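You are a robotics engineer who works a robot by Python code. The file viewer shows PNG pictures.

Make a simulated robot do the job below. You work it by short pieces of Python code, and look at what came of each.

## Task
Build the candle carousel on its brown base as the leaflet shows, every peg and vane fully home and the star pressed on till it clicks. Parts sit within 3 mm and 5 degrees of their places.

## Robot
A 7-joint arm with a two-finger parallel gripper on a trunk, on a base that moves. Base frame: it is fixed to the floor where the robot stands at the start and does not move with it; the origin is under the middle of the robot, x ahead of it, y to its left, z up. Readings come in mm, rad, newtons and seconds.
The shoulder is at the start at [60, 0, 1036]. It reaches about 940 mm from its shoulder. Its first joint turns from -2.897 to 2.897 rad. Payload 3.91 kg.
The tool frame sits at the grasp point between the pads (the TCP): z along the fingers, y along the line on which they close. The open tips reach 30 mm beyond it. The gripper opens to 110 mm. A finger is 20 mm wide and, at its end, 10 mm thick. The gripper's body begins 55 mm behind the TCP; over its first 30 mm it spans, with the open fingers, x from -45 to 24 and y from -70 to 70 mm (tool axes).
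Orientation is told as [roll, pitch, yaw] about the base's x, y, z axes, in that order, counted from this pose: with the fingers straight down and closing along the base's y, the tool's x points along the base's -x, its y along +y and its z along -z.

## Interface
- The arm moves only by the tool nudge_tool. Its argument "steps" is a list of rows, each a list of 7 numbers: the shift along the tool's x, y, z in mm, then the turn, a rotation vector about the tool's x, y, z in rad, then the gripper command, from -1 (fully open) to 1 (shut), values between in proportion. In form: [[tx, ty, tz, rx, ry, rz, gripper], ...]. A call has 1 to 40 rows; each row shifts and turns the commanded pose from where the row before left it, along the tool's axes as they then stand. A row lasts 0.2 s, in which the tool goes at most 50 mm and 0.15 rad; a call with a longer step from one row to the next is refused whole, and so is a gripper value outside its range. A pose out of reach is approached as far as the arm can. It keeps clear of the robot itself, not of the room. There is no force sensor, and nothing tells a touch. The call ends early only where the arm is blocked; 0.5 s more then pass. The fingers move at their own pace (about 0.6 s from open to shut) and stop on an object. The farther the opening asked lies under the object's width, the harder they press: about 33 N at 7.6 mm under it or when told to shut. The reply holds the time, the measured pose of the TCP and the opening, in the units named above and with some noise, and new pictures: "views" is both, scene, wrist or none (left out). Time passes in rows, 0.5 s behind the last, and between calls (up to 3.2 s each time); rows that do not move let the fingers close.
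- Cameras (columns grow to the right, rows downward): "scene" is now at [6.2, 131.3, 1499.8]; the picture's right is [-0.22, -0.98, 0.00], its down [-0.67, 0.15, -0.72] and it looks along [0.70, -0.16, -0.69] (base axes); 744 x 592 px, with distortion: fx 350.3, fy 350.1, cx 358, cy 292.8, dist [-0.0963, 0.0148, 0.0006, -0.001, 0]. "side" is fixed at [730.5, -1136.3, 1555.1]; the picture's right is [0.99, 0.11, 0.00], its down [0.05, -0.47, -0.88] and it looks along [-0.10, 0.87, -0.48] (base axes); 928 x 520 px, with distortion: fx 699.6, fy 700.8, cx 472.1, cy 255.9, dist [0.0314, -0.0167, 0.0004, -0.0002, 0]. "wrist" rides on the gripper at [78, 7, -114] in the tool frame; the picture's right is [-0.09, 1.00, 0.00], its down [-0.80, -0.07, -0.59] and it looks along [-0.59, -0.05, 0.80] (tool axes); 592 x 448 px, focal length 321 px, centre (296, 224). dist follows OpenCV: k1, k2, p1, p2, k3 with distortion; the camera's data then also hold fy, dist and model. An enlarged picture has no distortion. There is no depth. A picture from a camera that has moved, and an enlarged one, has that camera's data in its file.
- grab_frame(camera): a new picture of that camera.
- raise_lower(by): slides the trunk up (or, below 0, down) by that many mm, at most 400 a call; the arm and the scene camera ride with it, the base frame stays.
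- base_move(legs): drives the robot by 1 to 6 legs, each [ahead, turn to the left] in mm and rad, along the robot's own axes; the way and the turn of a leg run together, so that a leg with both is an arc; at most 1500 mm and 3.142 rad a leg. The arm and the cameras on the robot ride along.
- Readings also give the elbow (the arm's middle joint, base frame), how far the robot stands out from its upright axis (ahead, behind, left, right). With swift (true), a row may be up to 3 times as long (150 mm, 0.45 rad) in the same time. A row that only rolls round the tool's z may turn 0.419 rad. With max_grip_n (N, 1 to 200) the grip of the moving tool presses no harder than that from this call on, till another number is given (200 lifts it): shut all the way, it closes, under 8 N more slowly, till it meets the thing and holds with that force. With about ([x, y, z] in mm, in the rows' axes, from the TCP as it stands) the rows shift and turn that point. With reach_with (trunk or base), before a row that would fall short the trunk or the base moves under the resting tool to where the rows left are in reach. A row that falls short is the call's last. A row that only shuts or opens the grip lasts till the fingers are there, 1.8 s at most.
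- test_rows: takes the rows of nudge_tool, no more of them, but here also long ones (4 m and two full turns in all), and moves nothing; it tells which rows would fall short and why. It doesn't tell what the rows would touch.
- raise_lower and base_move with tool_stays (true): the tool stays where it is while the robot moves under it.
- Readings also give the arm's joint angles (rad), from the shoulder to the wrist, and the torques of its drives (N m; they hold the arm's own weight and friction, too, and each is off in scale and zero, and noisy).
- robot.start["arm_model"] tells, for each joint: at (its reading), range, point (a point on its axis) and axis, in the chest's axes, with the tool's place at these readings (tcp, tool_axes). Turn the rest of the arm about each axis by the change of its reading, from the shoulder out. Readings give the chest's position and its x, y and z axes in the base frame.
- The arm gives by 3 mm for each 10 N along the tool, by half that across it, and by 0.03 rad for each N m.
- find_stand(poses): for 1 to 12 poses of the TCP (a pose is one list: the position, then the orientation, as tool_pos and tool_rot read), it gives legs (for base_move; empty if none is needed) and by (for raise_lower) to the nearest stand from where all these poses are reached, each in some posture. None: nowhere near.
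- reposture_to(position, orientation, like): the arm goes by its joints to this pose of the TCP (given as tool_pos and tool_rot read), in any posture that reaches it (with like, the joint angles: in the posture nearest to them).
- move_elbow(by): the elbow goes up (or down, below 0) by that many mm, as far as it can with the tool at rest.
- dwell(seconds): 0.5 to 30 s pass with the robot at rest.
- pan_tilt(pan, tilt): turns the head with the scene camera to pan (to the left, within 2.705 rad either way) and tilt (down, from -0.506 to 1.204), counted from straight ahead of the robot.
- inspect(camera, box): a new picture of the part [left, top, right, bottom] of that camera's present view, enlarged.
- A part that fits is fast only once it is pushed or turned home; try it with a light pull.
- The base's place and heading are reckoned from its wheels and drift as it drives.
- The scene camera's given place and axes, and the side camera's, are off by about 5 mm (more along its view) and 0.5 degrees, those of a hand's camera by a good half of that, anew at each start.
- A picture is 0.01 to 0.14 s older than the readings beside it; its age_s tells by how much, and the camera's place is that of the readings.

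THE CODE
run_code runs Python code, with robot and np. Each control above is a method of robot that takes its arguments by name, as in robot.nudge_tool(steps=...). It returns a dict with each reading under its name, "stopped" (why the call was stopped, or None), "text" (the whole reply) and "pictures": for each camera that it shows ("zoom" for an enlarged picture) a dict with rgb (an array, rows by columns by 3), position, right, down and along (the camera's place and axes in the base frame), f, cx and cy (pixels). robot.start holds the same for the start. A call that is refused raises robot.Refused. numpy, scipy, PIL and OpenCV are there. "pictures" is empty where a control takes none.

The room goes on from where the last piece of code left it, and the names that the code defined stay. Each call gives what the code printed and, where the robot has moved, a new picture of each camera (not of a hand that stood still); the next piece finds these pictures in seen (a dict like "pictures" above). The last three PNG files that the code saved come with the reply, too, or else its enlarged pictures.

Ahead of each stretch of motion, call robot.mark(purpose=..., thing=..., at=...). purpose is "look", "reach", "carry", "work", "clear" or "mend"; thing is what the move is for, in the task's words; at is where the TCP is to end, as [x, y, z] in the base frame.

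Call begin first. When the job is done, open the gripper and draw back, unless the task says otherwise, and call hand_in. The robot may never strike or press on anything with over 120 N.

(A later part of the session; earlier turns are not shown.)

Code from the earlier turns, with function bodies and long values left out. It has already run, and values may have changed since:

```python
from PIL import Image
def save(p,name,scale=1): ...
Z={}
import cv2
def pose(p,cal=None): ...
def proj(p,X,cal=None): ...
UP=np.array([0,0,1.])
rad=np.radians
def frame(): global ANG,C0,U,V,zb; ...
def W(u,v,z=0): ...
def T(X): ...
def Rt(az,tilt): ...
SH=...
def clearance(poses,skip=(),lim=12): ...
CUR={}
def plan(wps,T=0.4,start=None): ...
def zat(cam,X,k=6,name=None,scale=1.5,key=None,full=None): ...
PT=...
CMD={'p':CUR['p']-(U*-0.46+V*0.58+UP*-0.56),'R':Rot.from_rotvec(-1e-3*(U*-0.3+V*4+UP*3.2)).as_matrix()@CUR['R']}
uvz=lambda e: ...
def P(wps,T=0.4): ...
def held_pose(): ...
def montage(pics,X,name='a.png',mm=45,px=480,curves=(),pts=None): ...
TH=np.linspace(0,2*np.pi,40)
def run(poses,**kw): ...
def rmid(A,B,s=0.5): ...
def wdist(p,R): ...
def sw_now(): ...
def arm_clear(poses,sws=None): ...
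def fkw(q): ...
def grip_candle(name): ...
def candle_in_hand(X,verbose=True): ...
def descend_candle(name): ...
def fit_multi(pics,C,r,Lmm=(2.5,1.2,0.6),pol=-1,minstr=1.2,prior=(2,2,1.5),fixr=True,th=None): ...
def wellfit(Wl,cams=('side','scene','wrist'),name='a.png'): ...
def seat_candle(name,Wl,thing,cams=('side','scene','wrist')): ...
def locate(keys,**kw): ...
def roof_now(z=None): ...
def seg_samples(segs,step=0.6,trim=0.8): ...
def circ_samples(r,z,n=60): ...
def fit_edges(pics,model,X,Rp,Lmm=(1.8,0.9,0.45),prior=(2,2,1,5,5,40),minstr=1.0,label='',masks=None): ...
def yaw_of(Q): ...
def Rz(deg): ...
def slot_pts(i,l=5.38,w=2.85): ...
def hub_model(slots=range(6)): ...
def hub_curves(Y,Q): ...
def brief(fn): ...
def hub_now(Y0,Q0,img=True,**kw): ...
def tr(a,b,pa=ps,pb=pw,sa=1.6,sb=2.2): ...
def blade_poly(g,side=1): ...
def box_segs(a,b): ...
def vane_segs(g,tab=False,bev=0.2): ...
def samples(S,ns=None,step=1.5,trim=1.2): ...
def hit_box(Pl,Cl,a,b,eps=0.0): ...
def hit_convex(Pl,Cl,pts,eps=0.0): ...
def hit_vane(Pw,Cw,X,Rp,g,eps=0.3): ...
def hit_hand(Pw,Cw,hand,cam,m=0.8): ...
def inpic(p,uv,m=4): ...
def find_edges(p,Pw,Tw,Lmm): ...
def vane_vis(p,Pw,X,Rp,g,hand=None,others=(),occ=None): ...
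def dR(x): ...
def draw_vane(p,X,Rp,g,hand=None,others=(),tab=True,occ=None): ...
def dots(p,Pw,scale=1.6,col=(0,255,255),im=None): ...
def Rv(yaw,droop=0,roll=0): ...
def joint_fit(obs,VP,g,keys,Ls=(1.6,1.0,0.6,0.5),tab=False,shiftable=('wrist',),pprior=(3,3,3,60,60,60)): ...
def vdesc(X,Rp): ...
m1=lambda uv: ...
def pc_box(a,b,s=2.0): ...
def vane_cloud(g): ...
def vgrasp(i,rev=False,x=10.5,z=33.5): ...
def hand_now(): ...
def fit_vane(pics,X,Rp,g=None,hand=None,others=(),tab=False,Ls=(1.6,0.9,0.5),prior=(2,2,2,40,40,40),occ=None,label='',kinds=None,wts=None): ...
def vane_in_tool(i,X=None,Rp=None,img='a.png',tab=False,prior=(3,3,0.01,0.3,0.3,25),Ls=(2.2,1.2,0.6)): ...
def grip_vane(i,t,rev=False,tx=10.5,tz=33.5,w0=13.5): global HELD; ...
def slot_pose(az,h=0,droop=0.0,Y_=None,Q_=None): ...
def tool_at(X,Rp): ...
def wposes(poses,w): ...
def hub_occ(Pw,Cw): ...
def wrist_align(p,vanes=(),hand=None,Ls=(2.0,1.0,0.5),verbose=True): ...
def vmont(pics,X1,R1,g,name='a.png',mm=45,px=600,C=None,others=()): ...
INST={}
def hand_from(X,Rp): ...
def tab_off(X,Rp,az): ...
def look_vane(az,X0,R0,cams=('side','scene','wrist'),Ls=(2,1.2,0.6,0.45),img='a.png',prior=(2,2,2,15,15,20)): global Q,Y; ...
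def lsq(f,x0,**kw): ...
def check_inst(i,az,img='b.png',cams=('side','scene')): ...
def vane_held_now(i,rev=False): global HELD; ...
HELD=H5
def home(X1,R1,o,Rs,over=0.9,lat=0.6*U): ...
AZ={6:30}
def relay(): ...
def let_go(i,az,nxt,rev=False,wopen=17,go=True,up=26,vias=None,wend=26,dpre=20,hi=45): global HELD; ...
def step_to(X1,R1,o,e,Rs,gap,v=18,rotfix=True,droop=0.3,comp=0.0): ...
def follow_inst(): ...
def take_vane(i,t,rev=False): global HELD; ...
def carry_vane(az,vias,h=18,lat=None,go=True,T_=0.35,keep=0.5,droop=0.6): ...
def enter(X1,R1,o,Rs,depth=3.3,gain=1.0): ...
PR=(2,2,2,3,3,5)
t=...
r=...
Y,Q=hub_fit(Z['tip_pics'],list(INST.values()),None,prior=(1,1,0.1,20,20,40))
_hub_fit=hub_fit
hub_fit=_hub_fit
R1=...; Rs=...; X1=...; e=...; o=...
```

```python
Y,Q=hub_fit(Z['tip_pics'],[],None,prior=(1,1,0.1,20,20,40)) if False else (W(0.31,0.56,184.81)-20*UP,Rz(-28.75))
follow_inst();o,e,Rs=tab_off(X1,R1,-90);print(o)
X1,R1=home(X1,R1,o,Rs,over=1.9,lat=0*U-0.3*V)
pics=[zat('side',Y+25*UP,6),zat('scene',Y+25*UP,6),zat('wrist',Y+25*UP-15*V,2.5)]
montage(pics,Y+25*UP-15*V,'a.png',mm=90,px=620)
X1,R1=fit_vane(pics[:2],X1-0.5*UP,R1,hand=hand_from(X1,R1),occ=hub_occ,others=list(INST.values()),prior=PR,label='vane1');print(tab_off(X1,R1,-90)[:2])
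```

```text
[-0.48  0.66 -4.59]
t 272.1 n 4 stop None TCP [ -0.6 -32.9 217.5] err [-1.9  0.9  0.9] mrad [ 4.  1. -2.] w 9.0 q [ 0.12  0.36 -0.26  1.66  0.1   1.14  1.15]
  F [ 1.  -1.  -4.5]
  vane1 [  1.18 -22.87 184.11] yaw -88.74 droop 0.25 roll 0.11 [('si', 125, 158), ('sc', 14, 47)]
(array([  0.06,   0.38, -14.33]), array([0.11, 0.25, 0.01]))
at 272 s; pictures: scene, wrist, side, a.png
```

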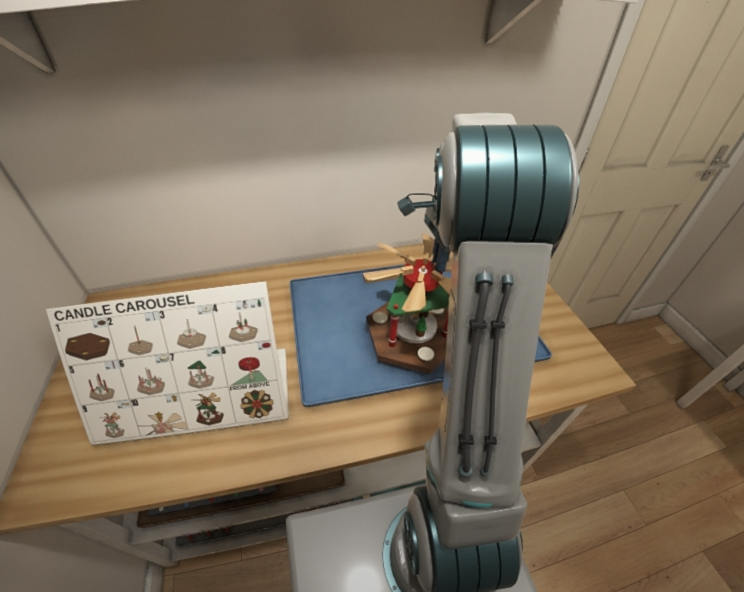

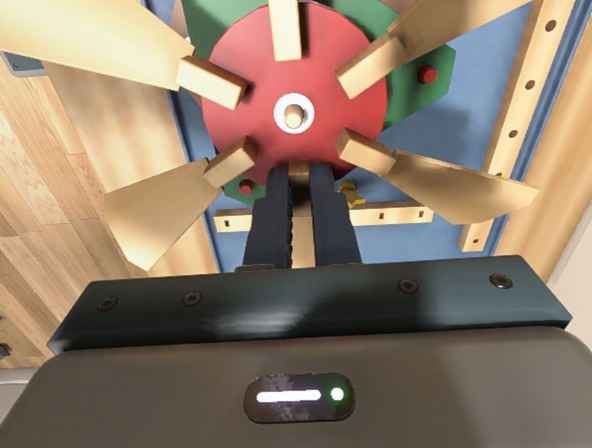

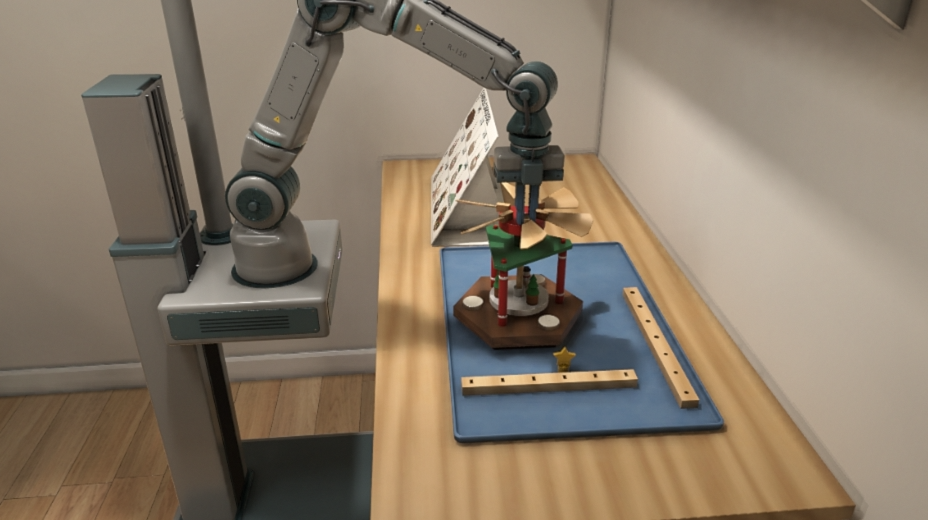

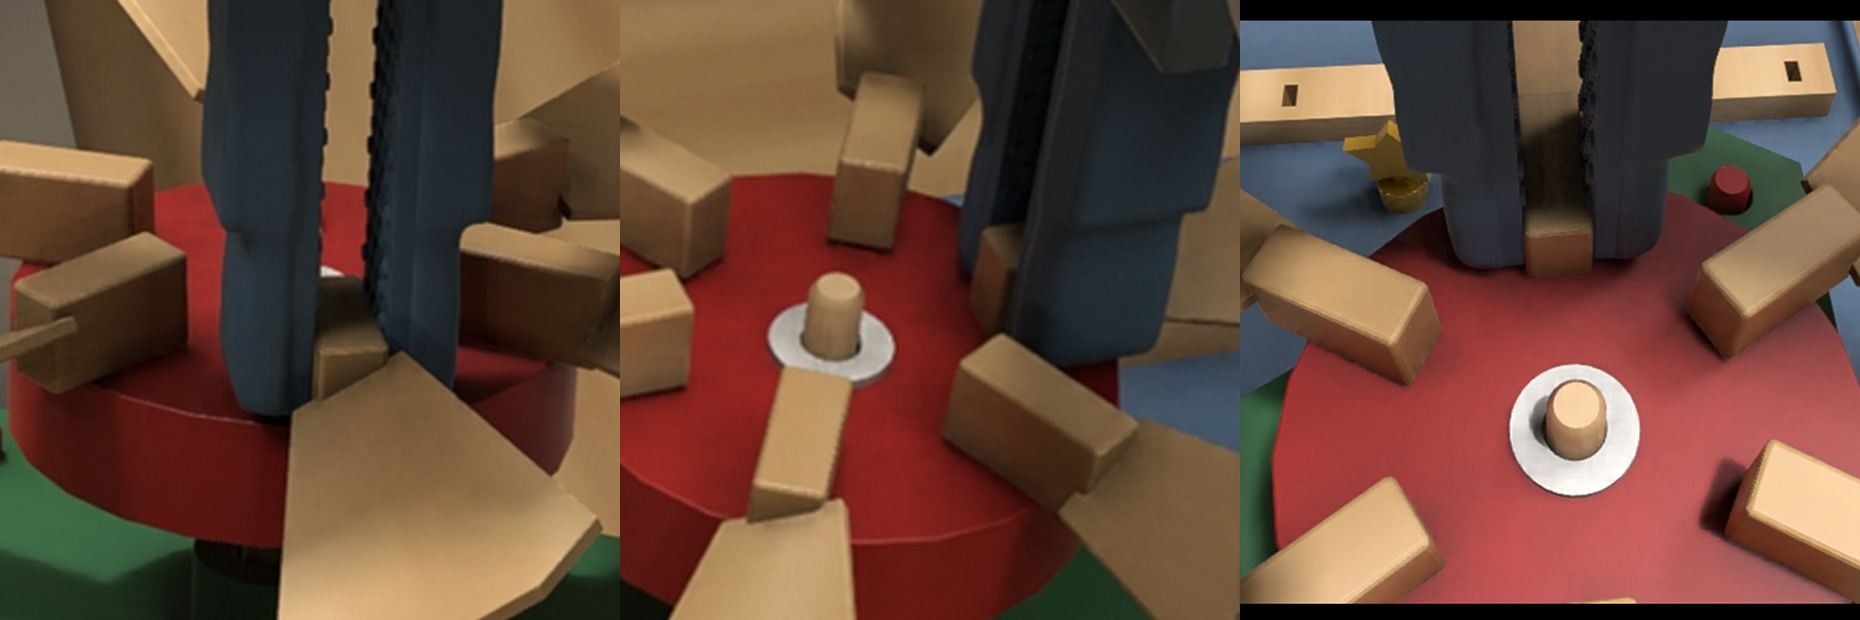

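```python
SG=dict(rc=9.0,hc=18.0,R=20.0,r=9.5,zc=36.0,t=6.0)
def star_poly(g,y):
    a=np.radians(90+36*np.arange(10));rr=np.where(np.arange(10)%2==0,g['R'],g['r']);return np.c_[rr*np.cos(a),0*a+y,g['zc']+rr*np.sin(a)]
def star_curves(X,Rp,g):
    c=[np.vstack([star_poly(g,y),star_poly(g,y)[:1]]) for y in(-g['t']/2,g['t']/2)]+[np.c_[g['rc']*np.cos(TH),g['rc']*np.sin(TH),0*TH+z] for z in(0,g['hc'])]
    return [q@Rp.T+X for q in c]
XS,RS=W(56.8,-167,-36),Rz(0)
pics=[Z[k] for k in['s9_star','w6_star','w7_star','w8_star','s7_star']]
montage(pics[:3],XS+28*UP,'a.png',mm=70,px=620,curves=star_curves(XS,RS,SG))
montage(pics[3:],XS+28*UP,'b.png',mm=70,px=620,curves=star_curves(XS,RS,SG))
```

```text
at 272 s; pictures: a.png, b.png
```

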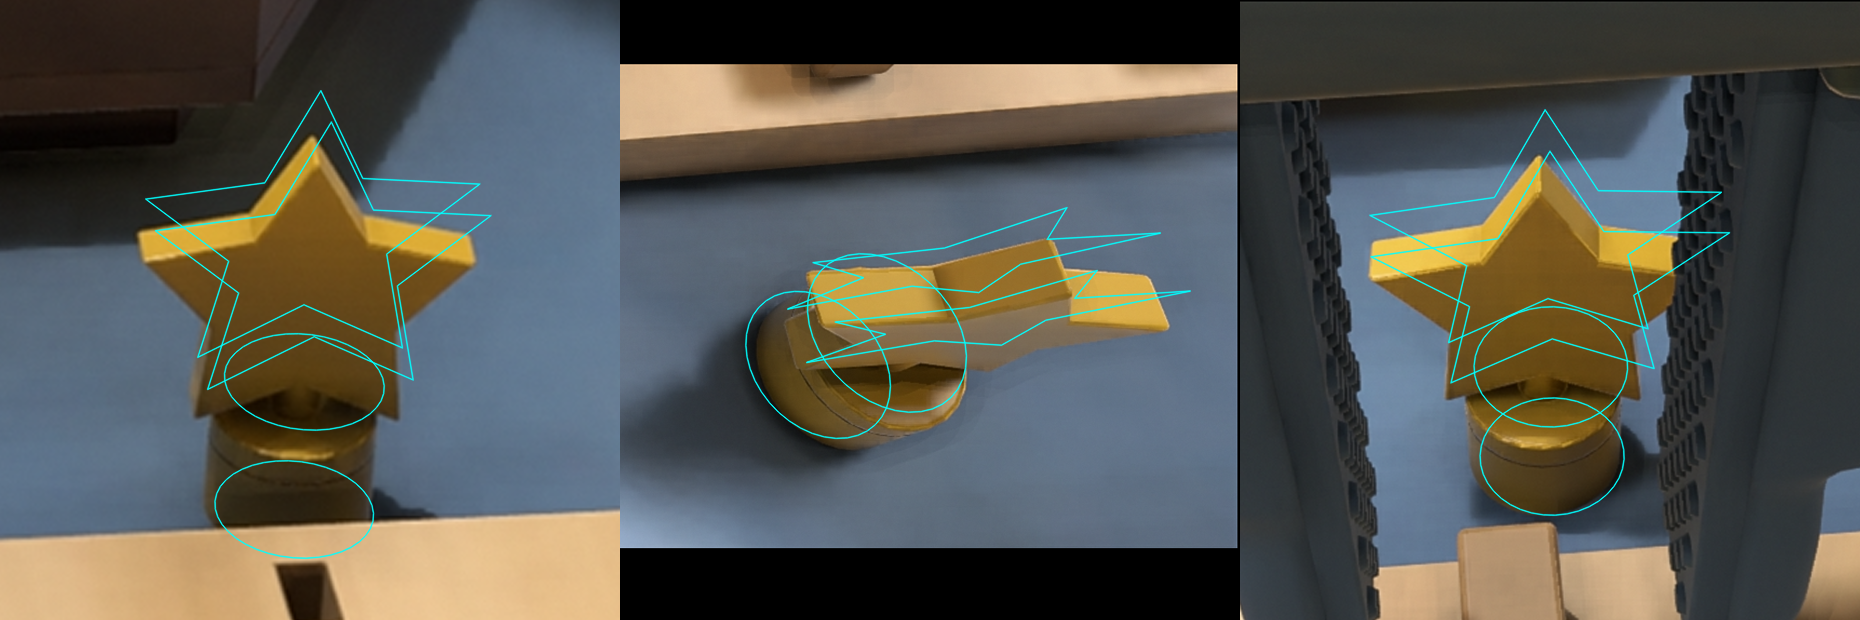

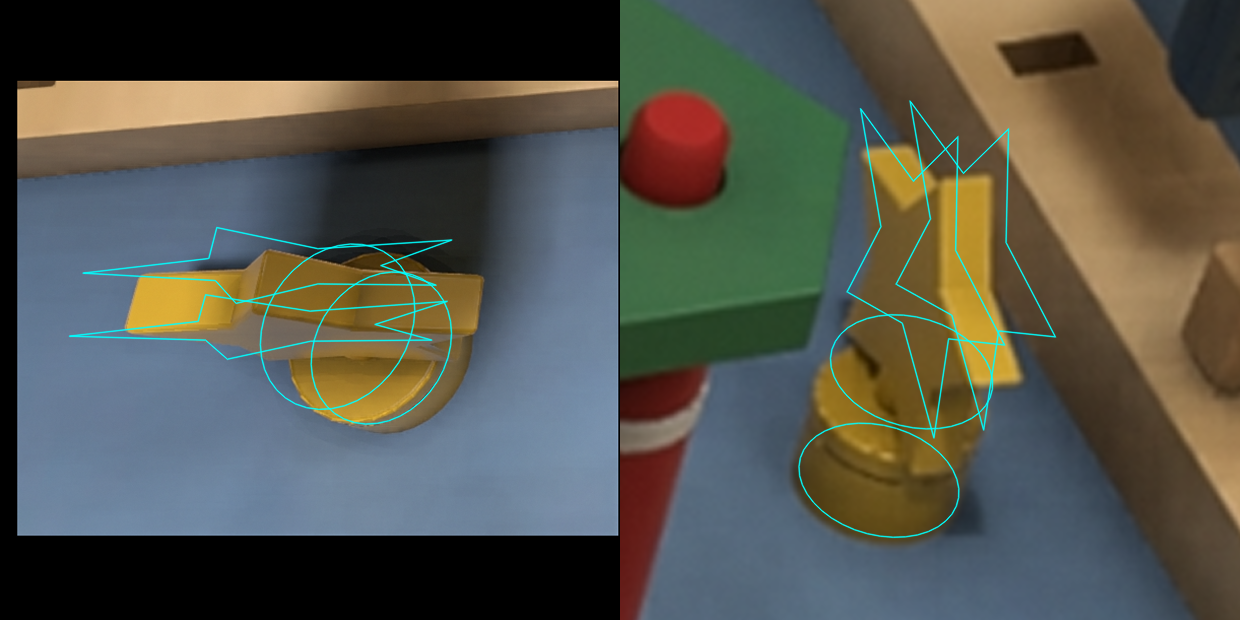

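```python
SG=dict(rc=9.5,hc=13.5,R=20.0,r=10.0,zc=31.0,t=6.0)
def star_model(g,Cl):
    """edge samples of the star as seen from the camera at Cl (star frame)"""
    S=[]
    A,B=star_poly(g,-g['t']/2),star_poly(g,g['t']/2)
    for i in range(10):
        S+=[(A[i],A[(i+1)%10],'plate'),(B[i],B[(i+1)%10],'plate')]
        if i%2==0: S.append((A[i],B[i],'plate'))
    a0=np.arctan2(Cl[1],Cl[0]);da=np.arccos(g['rc']/np.hypot(Cl[0],Cl[1])) if np.hypot(Cl[0],Cl[1])>g['rc'] else 0.1
    for s in(1,-1):
        q=g['rc']*np.array([np.cos(a0+s*da),np.sin(a0+s*da),0]);S.append((q,q+[0,0,g['hc']],'cap'))
    ns=[7 if k=='plate' and abs((b-a)[1])<1e-6 else 4 if k=='plate' else 14 for a,b,k in S]
    Pm,Tm,K,_=samples(S,ns,trim=1.0)
    th=a0+np.linspace(-da,da,30)*0.95;th2=a0+np.pi+np.linspace(-(np.pi-da),np.pi-da,30)*0.95
    Pm=np.vstack([Pm,np.c_[(g['rc']-0.1)*np.cos(th),(g['rc']-0.1)*np.sin(th),0*th+0.1],np.c_[(g['rc']-0.2)*np.cos(th2),(g['rc']-0.2)*np.sin(th2),0*th+g['hc']-0.2]])
    t=np.r_[th,th2];Tm=np.vstack([Tm,np.c_[-np.sin(t),np.cos(t),0*t]]);K=np.r_[K,['rim']*30,['top']*30]
    return Pm,Tm,K
def hit_star(Pl,Cl,g,eps=0.15):
    A,B=star_poly(g,-g['t']/2),star_poly(g,g['t']/2);c=np.array([[0,-g['t']/2,g['zc']],[0,g['t']/2,g['zc']]]);h=np.zeros(len(Pl),bool)
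    for i in range(0,10,2):
        j=[(i-1)%10,i,i+1];h|=hit_convex(Pl,Cl,np.vstack([A[j],B[j],c]),eps)
    h|=hit_convex(Pl,Cl,np.vstack([A[1::2],B[1::2]]),eps)
    th=np.linspace(0,2*np.pi,24,endpoint=False)
    return h|hit_convex(Pl,Cl,np.vstack([np.c_[g['rc']*np.cos(th),g['rc']*np.sin(th),0*th+z] for z in(0,g['hc'])]),0.35)
def star_vis(p,Pm,X,Rp,g,hand,occ):
    Cw=pose(p)[0];Pw=Pm@Rp.T+X;v=~hit_star(Pm,(Cw-X)@Rp,g)&~hit_hand(Pw,Cw,hand,p['cam'])
    return v&~occ(Pw,Cw) if occ else v
def fit_star(pics,X,Rp,g,keys=(),hands=None,occ=None,Ls=(2,1.2,0.7,0.45),prior=(2,2,2,5,5,50),shift=True,sprior=0.5,label=''):
    g0=dict(g);X0,R0=X,Rp;hands=hands or [None]*len(pics);sw=[j for j,p in enumerate(pics) if p['cam']=='wrist' and shift];nk=len(keys);x=np.zeros(6+nk+3*len(sw))
    def mk(x):
        g2=dict(g0);g2.update({k:g0[k]+x[6+n] for n,k in enumerate(keys)});sh=np.zeros((len(pics),3))
        if sw: sh[sw]=x[6+nk:].reshape(-1,3)
        return X0+x[:3],dR(x[3:6])@R0,g2,sh
    for L in Ls:
        X,Rp,g,sh=mk(x);D=[]
        for j,p in enumerate(pics):
            Cl=(pose(p)[0]-X)@Rp;Pm,Tm,K=star_model(g,Cl);E,nr,st,sc,ok=find_edges(p,Pm@Rp.T+X+sh[j],Tm@Rp.T,L)
            ok&=star_vis(p,Pm,X,Rp,g,hands[j],occ)&(st>0.8);D.append((p,Cl,Pm,E,nr,ok,sc))
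        def res(x,parts=False):
            X,Rp,g,sh=mk(x);o=[]
            for j,(p,Cl,Pm,E,nr,ok,sc) in enumerate(D):
                if nk: Pm=star_model(g,Cl)[0]
                o.append(((proj(p,Pm[ok]@Rp.T+X+sh[j])-E[ok])*nr[ok]).sum(1)/sc/0.15 if ok.any() else np.zeros(0))
            return o if parts else np.r_[np.concatenate(o),x[:6]/prior,x[6:6+nk]/1.5,x[6+nk:]/sprior]
        x=lsq(res,x,loss='cauchy',max_nfev=20).x
    X,Rp,g,sh=mk(x)
    print(' ',label,'star',T(X).round(2),'axis mrad',(uvz(Rp[:,2])[:2]*1e3).round(0),'yaw %.2f'%yaw_of(Rp),[(p['name'][:2],int((abs(e)<1.3).sum()),len(e)) for p,e in zip(pics,res(x,True))],{k:round(float(g[k]),2) for k in keys},[uvz(s).round(1) for s in sh[sw]])
    return X,Rp,g
def smont(pics,X,Rp,g,name='a.png',mm=65,px=620,hands=None,occ=None,C=None,extra=None):
    out=[];C=X+22*Rp[:,2] if C is None else C;hands=hands or [None]*len(pics)
    for p,hd in zip(pics,hands):
        uv=proj(p,C)[0];h=mm/2*p['f']/((C-pose(p)[0])@pose(p)[1][:,2]);s=px/(2*h)
        M=np.array([[s,0,-(uv[0]-h)*s+0.5*s-0.5],[0,s,-(uv[1]-h)*s+0.5*s-0.5]]);im=cv2.warpAffine(p['rgb'],M,(px,px),flags=cv2.INTER_CUBIC);im=(255*(im/255.)**0.7).astype(np.uint8)
        Pm=star_model(g,(pose(p)[0]-X)@Rp)[0];Pm=Pm[star_vis(p,Pm,X,Rp,g,hd,occ)]
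        for Pw,col in[(Pm@Rp.T+X,(0,255,255))]+([(extra,(255,0,255))] if extra is not None else []):
            if len(Pw):
                for q in (proj(p,Pw)-(uv-h))*s-0.5: cv2.circle(im,(int(q[0]*16),int(q[1]*16)),14,col,-1,cv2.LINE_AA,4)
        out.append(im[::-1,::-1] if p['cam']=='wrist' else im)
    Image.fromarray(np.hstack(out)).save(name)
def rack_occ(Pw,Cw): return hit_box(np.array([T(q) for q in Pw]),T(Cw),[-120,-215,-36],[170,-191,-18])
XS,RS,SG2=fit_star(pics,W(56.2,-166.3,-36),Rz(0),SG,keys=['rc','hc','R','r','zc','t'],occ=rack_occ,prior=(2,2,0.1,0.5,0.5,50))
smont(pics[:3],XS,RS,SG2,'a.png');smont(pics[3:],XS,RS,SG2,'b.png')
```

```text
star [  56.08 -166.22  -36.11] axis mrad [0. 0.] yaw -5.26 [('si', 137, 151), ('wr', 142, 174), ('wr', 145, 180), ('wr', 158, 175), ('sc', 152, 191)] {'rc': 9.38, 'hc': 14.85, 'R': 19.59, 'r': 10.75, 'zc': 30.15, 't': 5.76} [array([-0.4,  0.3,  0.5]), array([-0.2, -0.2, -0.3]), array([-2.2,  0.3,  1.4])]
at 272 s; pictures: a.png, b.png
```

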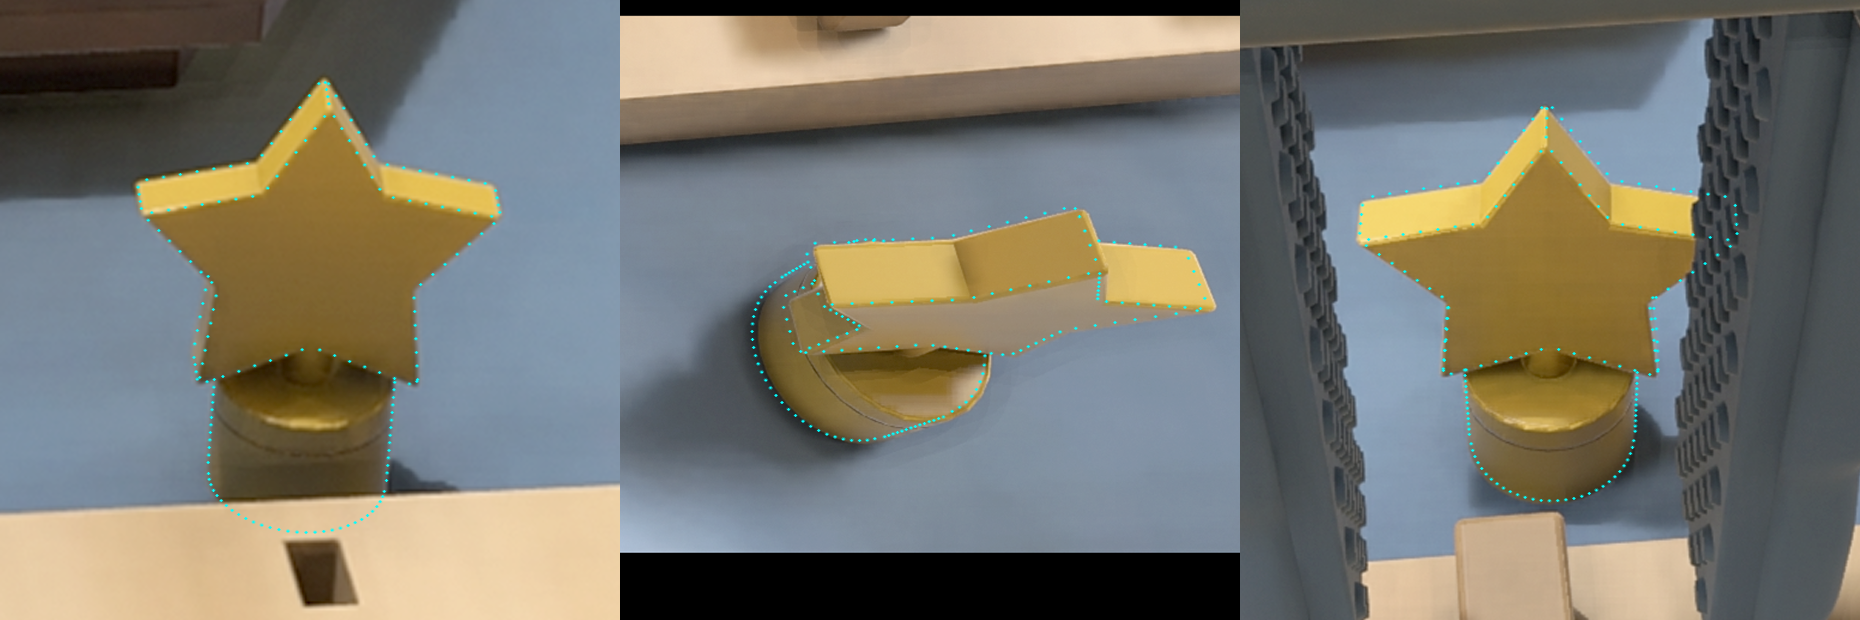

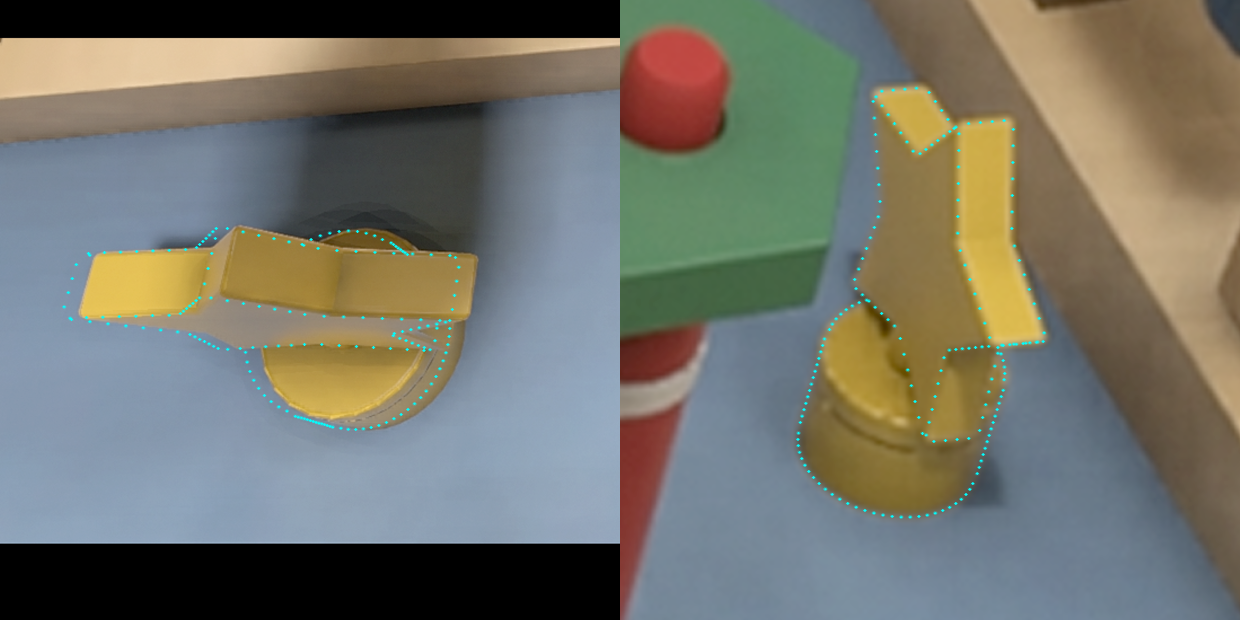

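```python
SG=SG2
def star_cloud(g):
    pts=[]
    for y in(-3,3):
        A=star_poly(g,y)
        for i in range(10):
            for s in np.linspace(0,1,7):
                q=A[i]*(1-s)+A[(i+1)%10]*s
                for k in(1,0.75,0.5,0.25): pts.append(q*k+(1-k)*np.array([0,y,g['zc']]))
    th=np.linspace(0,2*np.pi,28,endpoint=False)
    return np.vstack([pts]+[np.c_[r_*np.cos(th),r_*np.sin(th),0*th+z] for r_,z in[(9.4,z) for z in np.linspace(0,15,7)]+[(7,15),(5,15),(7,0),(5,0)]])
SH['star']=star_cloud(SG);PT['star']=('star',tuple(T(XS)),-5.26)
AZ[1]=-90
for tl in(-6,-10,-14,-18):
    Rg=Rt(-5.26,tl);G=XS+UP*(15+1.0+10*np.sin(rad(-tl)))-Rg[:,2]*30
    vias=lambda p0,Rc,pre,Rg:[(W(30,-100,256),rmid(Rc,Rg,0.45),22,200),(W(85,-172,235),Rg,26,200)]
    print(tl,wdist(G,Rg));let_go(1,-90,(G,Rg),up=30,vias=vias,dpre=38,hi=60,go=False)
    H0=HELD;HELD=None;print('   at grasp',clearance([(G,Rg,16)],lim=30),arm_clear([(G,Rg,16)]),arm_clear([(G,Rg,16)],sws=(0,)),arm_clear([(G,Rg,16)],sws=(-20,)));HELD=H0
```

```text
-6 623
{'hub/tip': (2.7, 0), 'vane1/tip': (2.5, 0), 'vane2/tip': (7.0, 0), 'vane3/tip': (6.8, 0)} (37.6, 20, 35) every row is in reach 21
   at grasp {'star/tip': (1.6, 0), 'star/fing': (5.0, 0), 'vane1/ring': (24.6, 0), 'vane1/cam': (27.4, 0), 'tray/tip': (15.5, 0), 'vrack/tip': (7.0, 0), 'vrack/fing': (25.1, 0)} (6.9, 0, 35) (15.7, 0, 0) (18.9, 0, -20)
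-10 638
{'hub/tip': (2.7, 0), 'vane1/tip': (2.5, 0), 'vane2/tip': (7.0, 0), 'vane3/tip': (6.8, 0)} (42.0, 20, 35) every row is in reach 21
   at grasp {'star/tip': (1.8, 0), 'star/fing': (5.0, 0), 'vane1/cam': (21.6, 0), 'tray/tip': (15.5, 0), 'vrack/tip': (7.0, 0), 'vrack/fing': (24.7, 0)} (12.1, 0, 35) (19.3, 0, 0) (22.1, 0, -20)
-14 653
{'hub/tip': (2.7, 0), 'vane1/tip': (2.5, 0), 'vane2/tip': (7.0, 0), 'vane3/tip': (6.8, 0)} (44.6, 20, 35) every row is in reach 21
   at grasp {'star/tip': (2.0, 0), 'star/fing': (5.0, 0), 'vane1/cam': (20.7, 0), 'tray/tip': (15.5, 0), 'vrack/tip': (7.0, 0), 'vrack/fing': (24.1, 0)} (16.2, 0, 35) (21.4, 0, 0) (23.5, 0, -20)
-18 667
{'hub/tip': (2.7, 0), 'vane1/tip': (2.5, 0), 'vane2/tip': (7.0, 0), 'vane3/tip': (6.8, 0)} (44.9, 20, 35) every row is in reach 21
   at grasp {'star/tip': (2.2, 0), 'star/fing': (5.0, 0), 'vane1/cam': (23.6, 0), 'tray/tip': (15.5, 0), 'vrack/tip': (7.0, 0), 'vrack/fing': (23.5, 0)} (18.7, 0, 35) (21.6, 0, 0) (22.9, 0, -20)
at 272 s; pictures: scene, wrist, side
```

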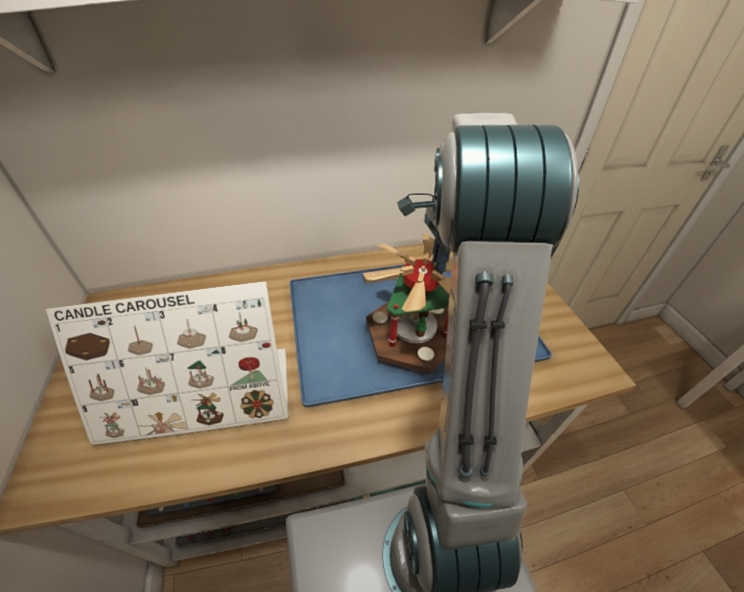

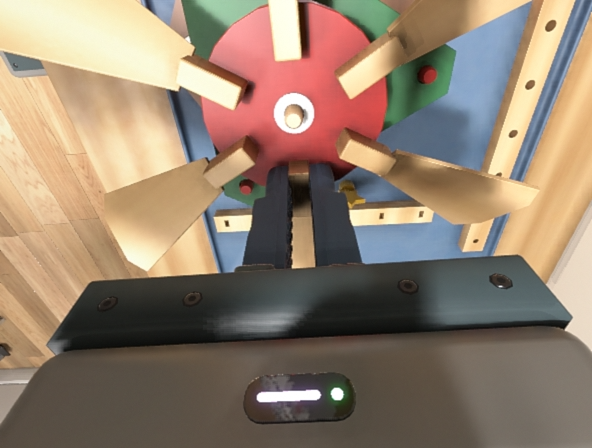

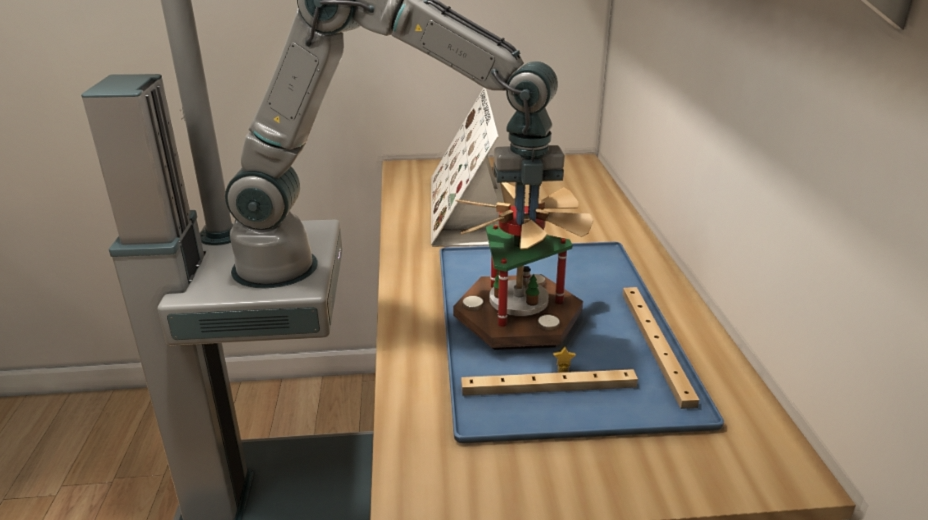

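```python
tl=-12;Rg=Rt(-5.26,tl);G=XS+UP*(15+1.0+10*np.sin(rad(-tl)))-Rg[:,2]*30
vias=lambda p0,Rc,pre,Rg:[(W(30,-100,256),rmid(Rc,Rg,0.45),22,200),(W(92,-180,235),Rg,24,200)]
H0=HELD;HELD=None
pre=G-Rg[:,2]*38;ps_=plan([(pre+60*UP,Rg,24,220),(pre,Rg,24,110),(G,Rg,16,40)],start=(W(92,-180,235),Rg,24),T=0.3)
dense=[(a[0]*(1-s)+b[0]*s,Rg,a[2]) for a,b in zip(ps_[:-1],ps_[1:]) for s in(0,0.25,0.5,0.75)]
print(clearance(dense,lim=30),arm_clear(dense));HELD=H0
r=let_go(1,-90,(G,Rg),up=30,vias=vias,dpre=38,hi=60,wend=24)
print(sw_now(),arm_clear([(G,Rg,16)],sws=(sw_now(),)))
pw=zat('wrist',XS+25*UP,3.5);psd=zat('side',XS+25*UP,6)
X2,R2,_=fit_star([pw],XS,RS,SG,hands=[hand_now()],prior=(3,3,0.01,0.3,0.3,20),shift=False,Ls=(2.5,1.3,0.7,0.45))
print('in tool',((X2-CUR['p'])@CUR['R']).round(2),'wanted',((XS-G)@Rg).round(2))
smont([pw,psd],X2,R2,SG,'a.png',hands=[hand_now()]*2,mm=90,px=750)
save(zat('scene',W(40,-120,200),4),'b.png',1.4)
```

```text
{'vane1/cam': (12.4, 19), 'vane1/brk': (25.1, 18), 'star/tip': (2.6, 43), 'star/fing': (5.3, 43), 'vrack/tip': (6.5, 39), 'tray/tip': (16.1, 43), 'vrack/fing': (25.0, 43)} (14.7, 43, 35)
{'hub/tip': (2.7, 0), 'vane1/tip': (2.5, 0), 'vane2/tip': (7.0, 0), 'vane3/tip': (6.8, 0)} (43.5, 20, 35) every row is in reach 21
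t 273.6 n 4 stop None TCP [  1.6 -38.2 246.7] err [-1.9  0.7 -0.3] mrad [ 0.  2. -1.] w 16.9 q [ 0.14  0.34 -0.26  1.59  0.09  1.23  1.1 ]
t 277.4 n 17 stop None TCP [  69.8 -167.1   47.9] err [-0.6  0.8 -1. ] mrad [7. 3. 4.] w 23.9 q [ 0.46  0.94 -0.03  1.14 -0.05  1.26 -0.36]
1.4689612141294295 (20.3, 0, 1)
   star [  55.35 -166.37  -36.11] axis mrad [0. 0.] yaw -5.28 [('wr', 93, 155)] {} []
in tool [-3.52 -1.1  85.21] wanted [-3.76  0.   47.68]
at 277 s; pictures: scene, wrist, side, a.png, b.png
```

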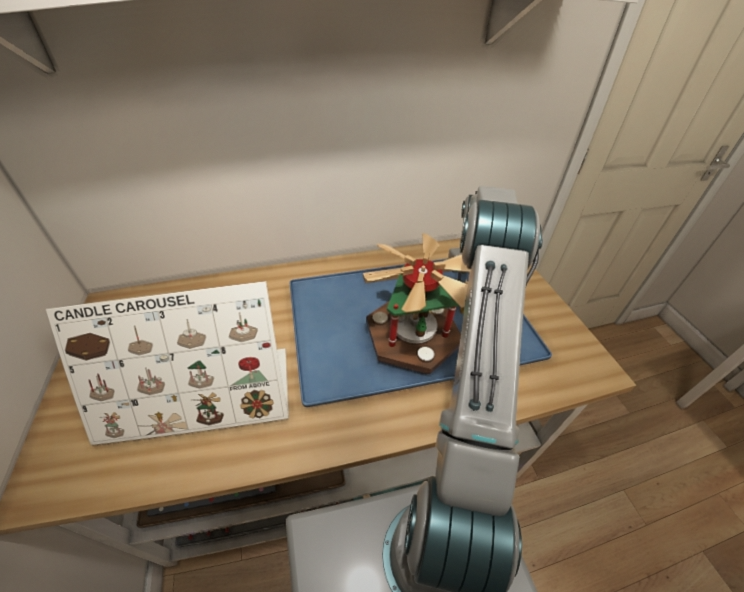

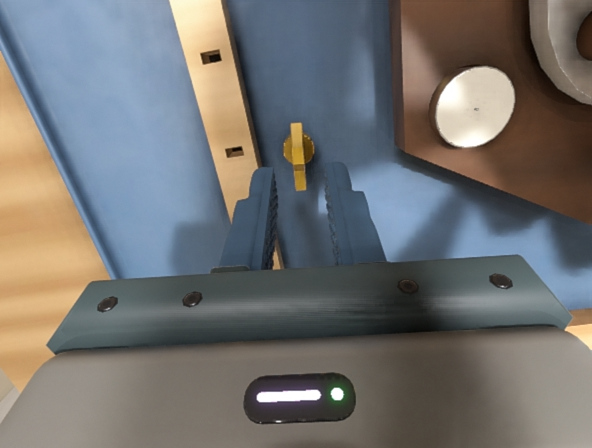

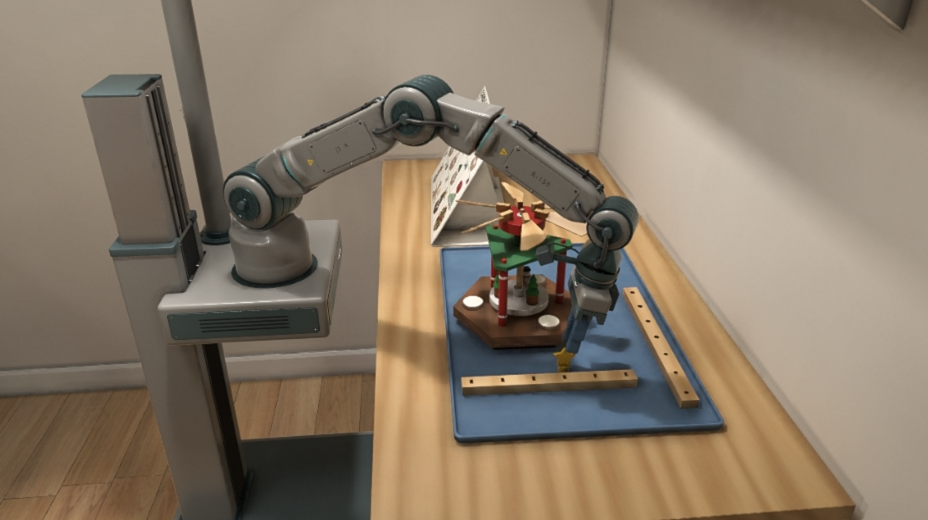

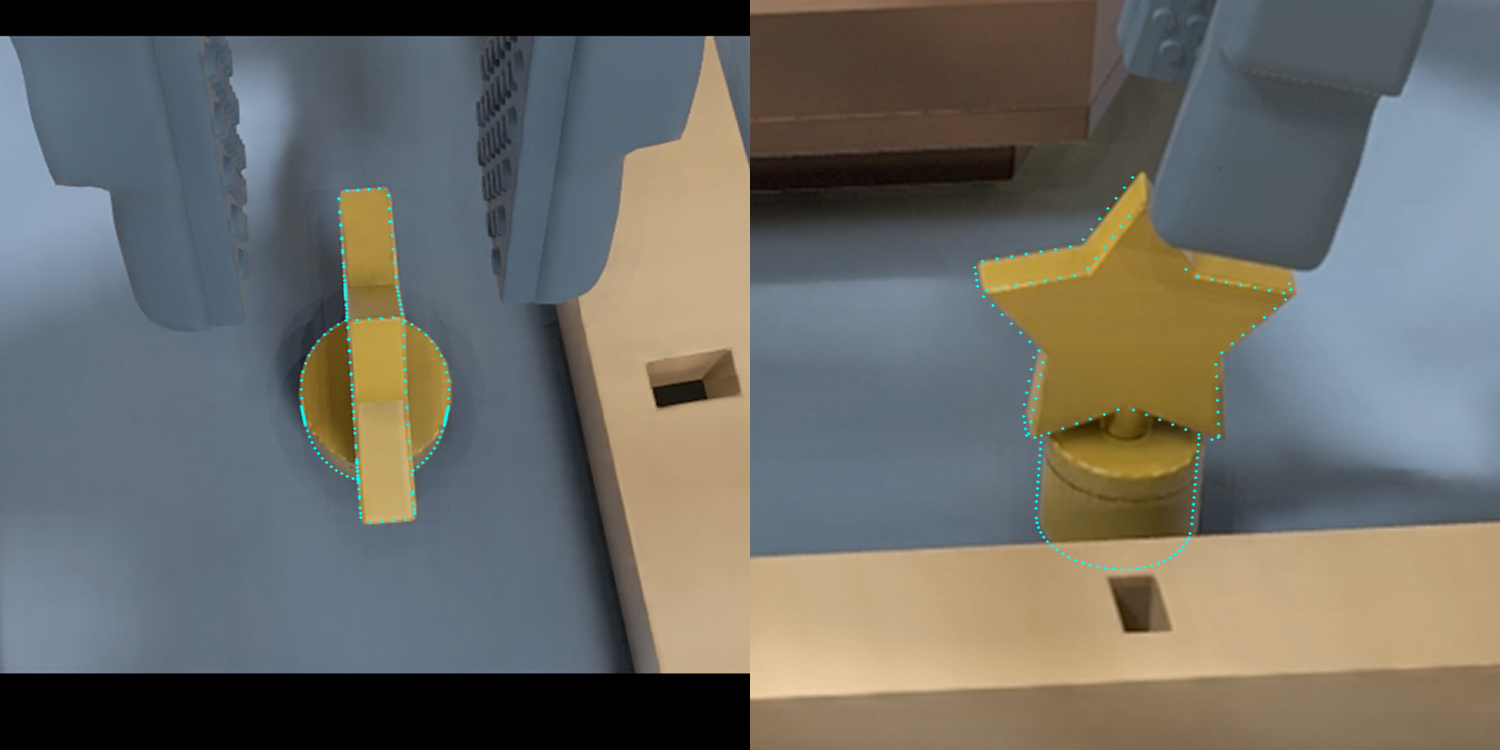

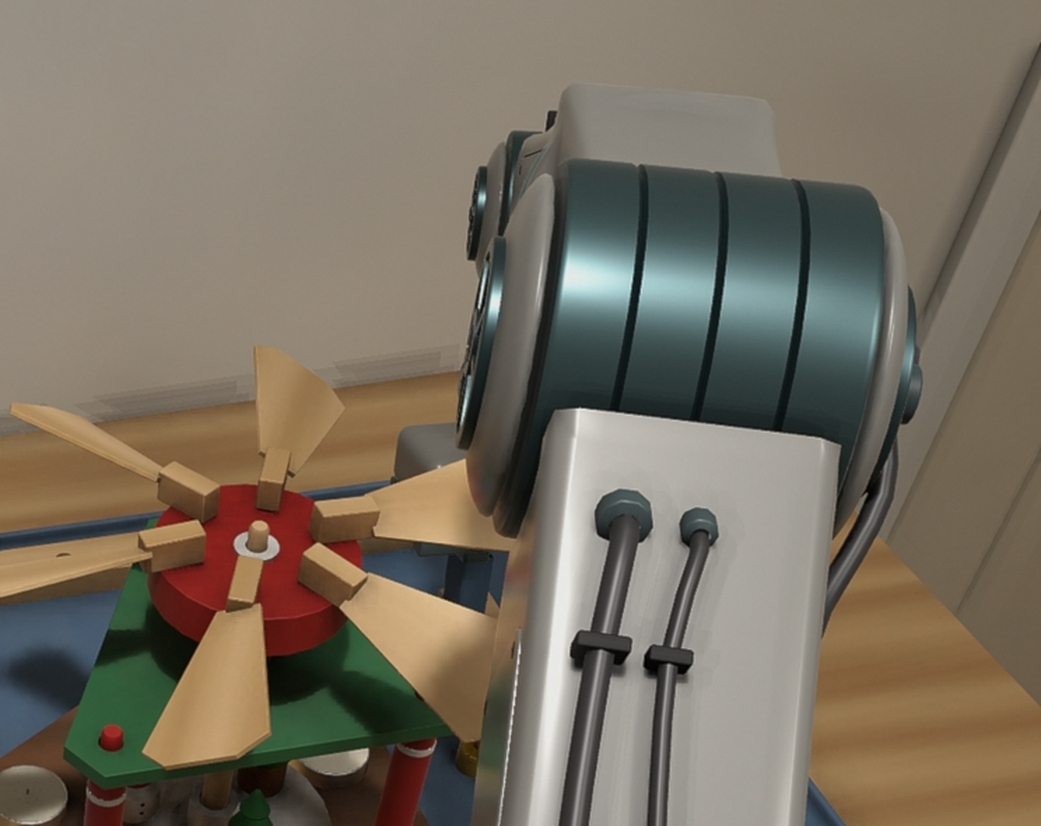

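```python
t=(X2-CUR['p'])@CUR['R'];tw=(XS-G)@Rg
d=CMD['R']@(t-tw)+(CUR['p']-CMD['p'])*np.array([0.5,0.5,1])+0.3*UP
Z['rot0']=zat('scene',Y+25*UP,6)
r=run(P([(CMD['p']+d-Rg[:,2]*8,None,16,60),(CMD['p']+d,None,14,30)],T=0.25))
pw=zat('wrist',XS+25*UP,3.5);psd=zat('side',XS+25*UP,6)
X2,R2,_=fit_star([pw],XS,RS,SG,hands=[hand_now()],prior=(3,3,0.01,0.3,0.3,20),shift=False,Ls=(2.5,1.3,0.7,0.45))
t=(X2-CUR['p'])@CUR['R'];print('in tool',t.round(2),'wanted',tw.round(2))
smont([pw,psd],X2,R2,SG,'a.png',hands=[hand_now()]*2,mm=90,px=750)
save(zat('side',W(40,-120,200),5),'b.png',1.4)
```

```text
t 278.9 n 5 stop None TCP [  61.5 -167.7   11.6] err [-0.8 -0.1 -0. ] mrad [8. 3. 4.] w 13.7 q [ 0.46  0.97 -0.03  1.19 -0.05  1.18 -0.36]
   star [  54.82 -166.58  -36.11] axis mrad [0. 0.] yaw -4.60 [('wr', 78, 116)] {} []
in tool [-3.47  0.25 48.03] wanted [-3.76  0.   47.68]
at 279 s; pictures: scene, wrist, side, a.png, b.png
```

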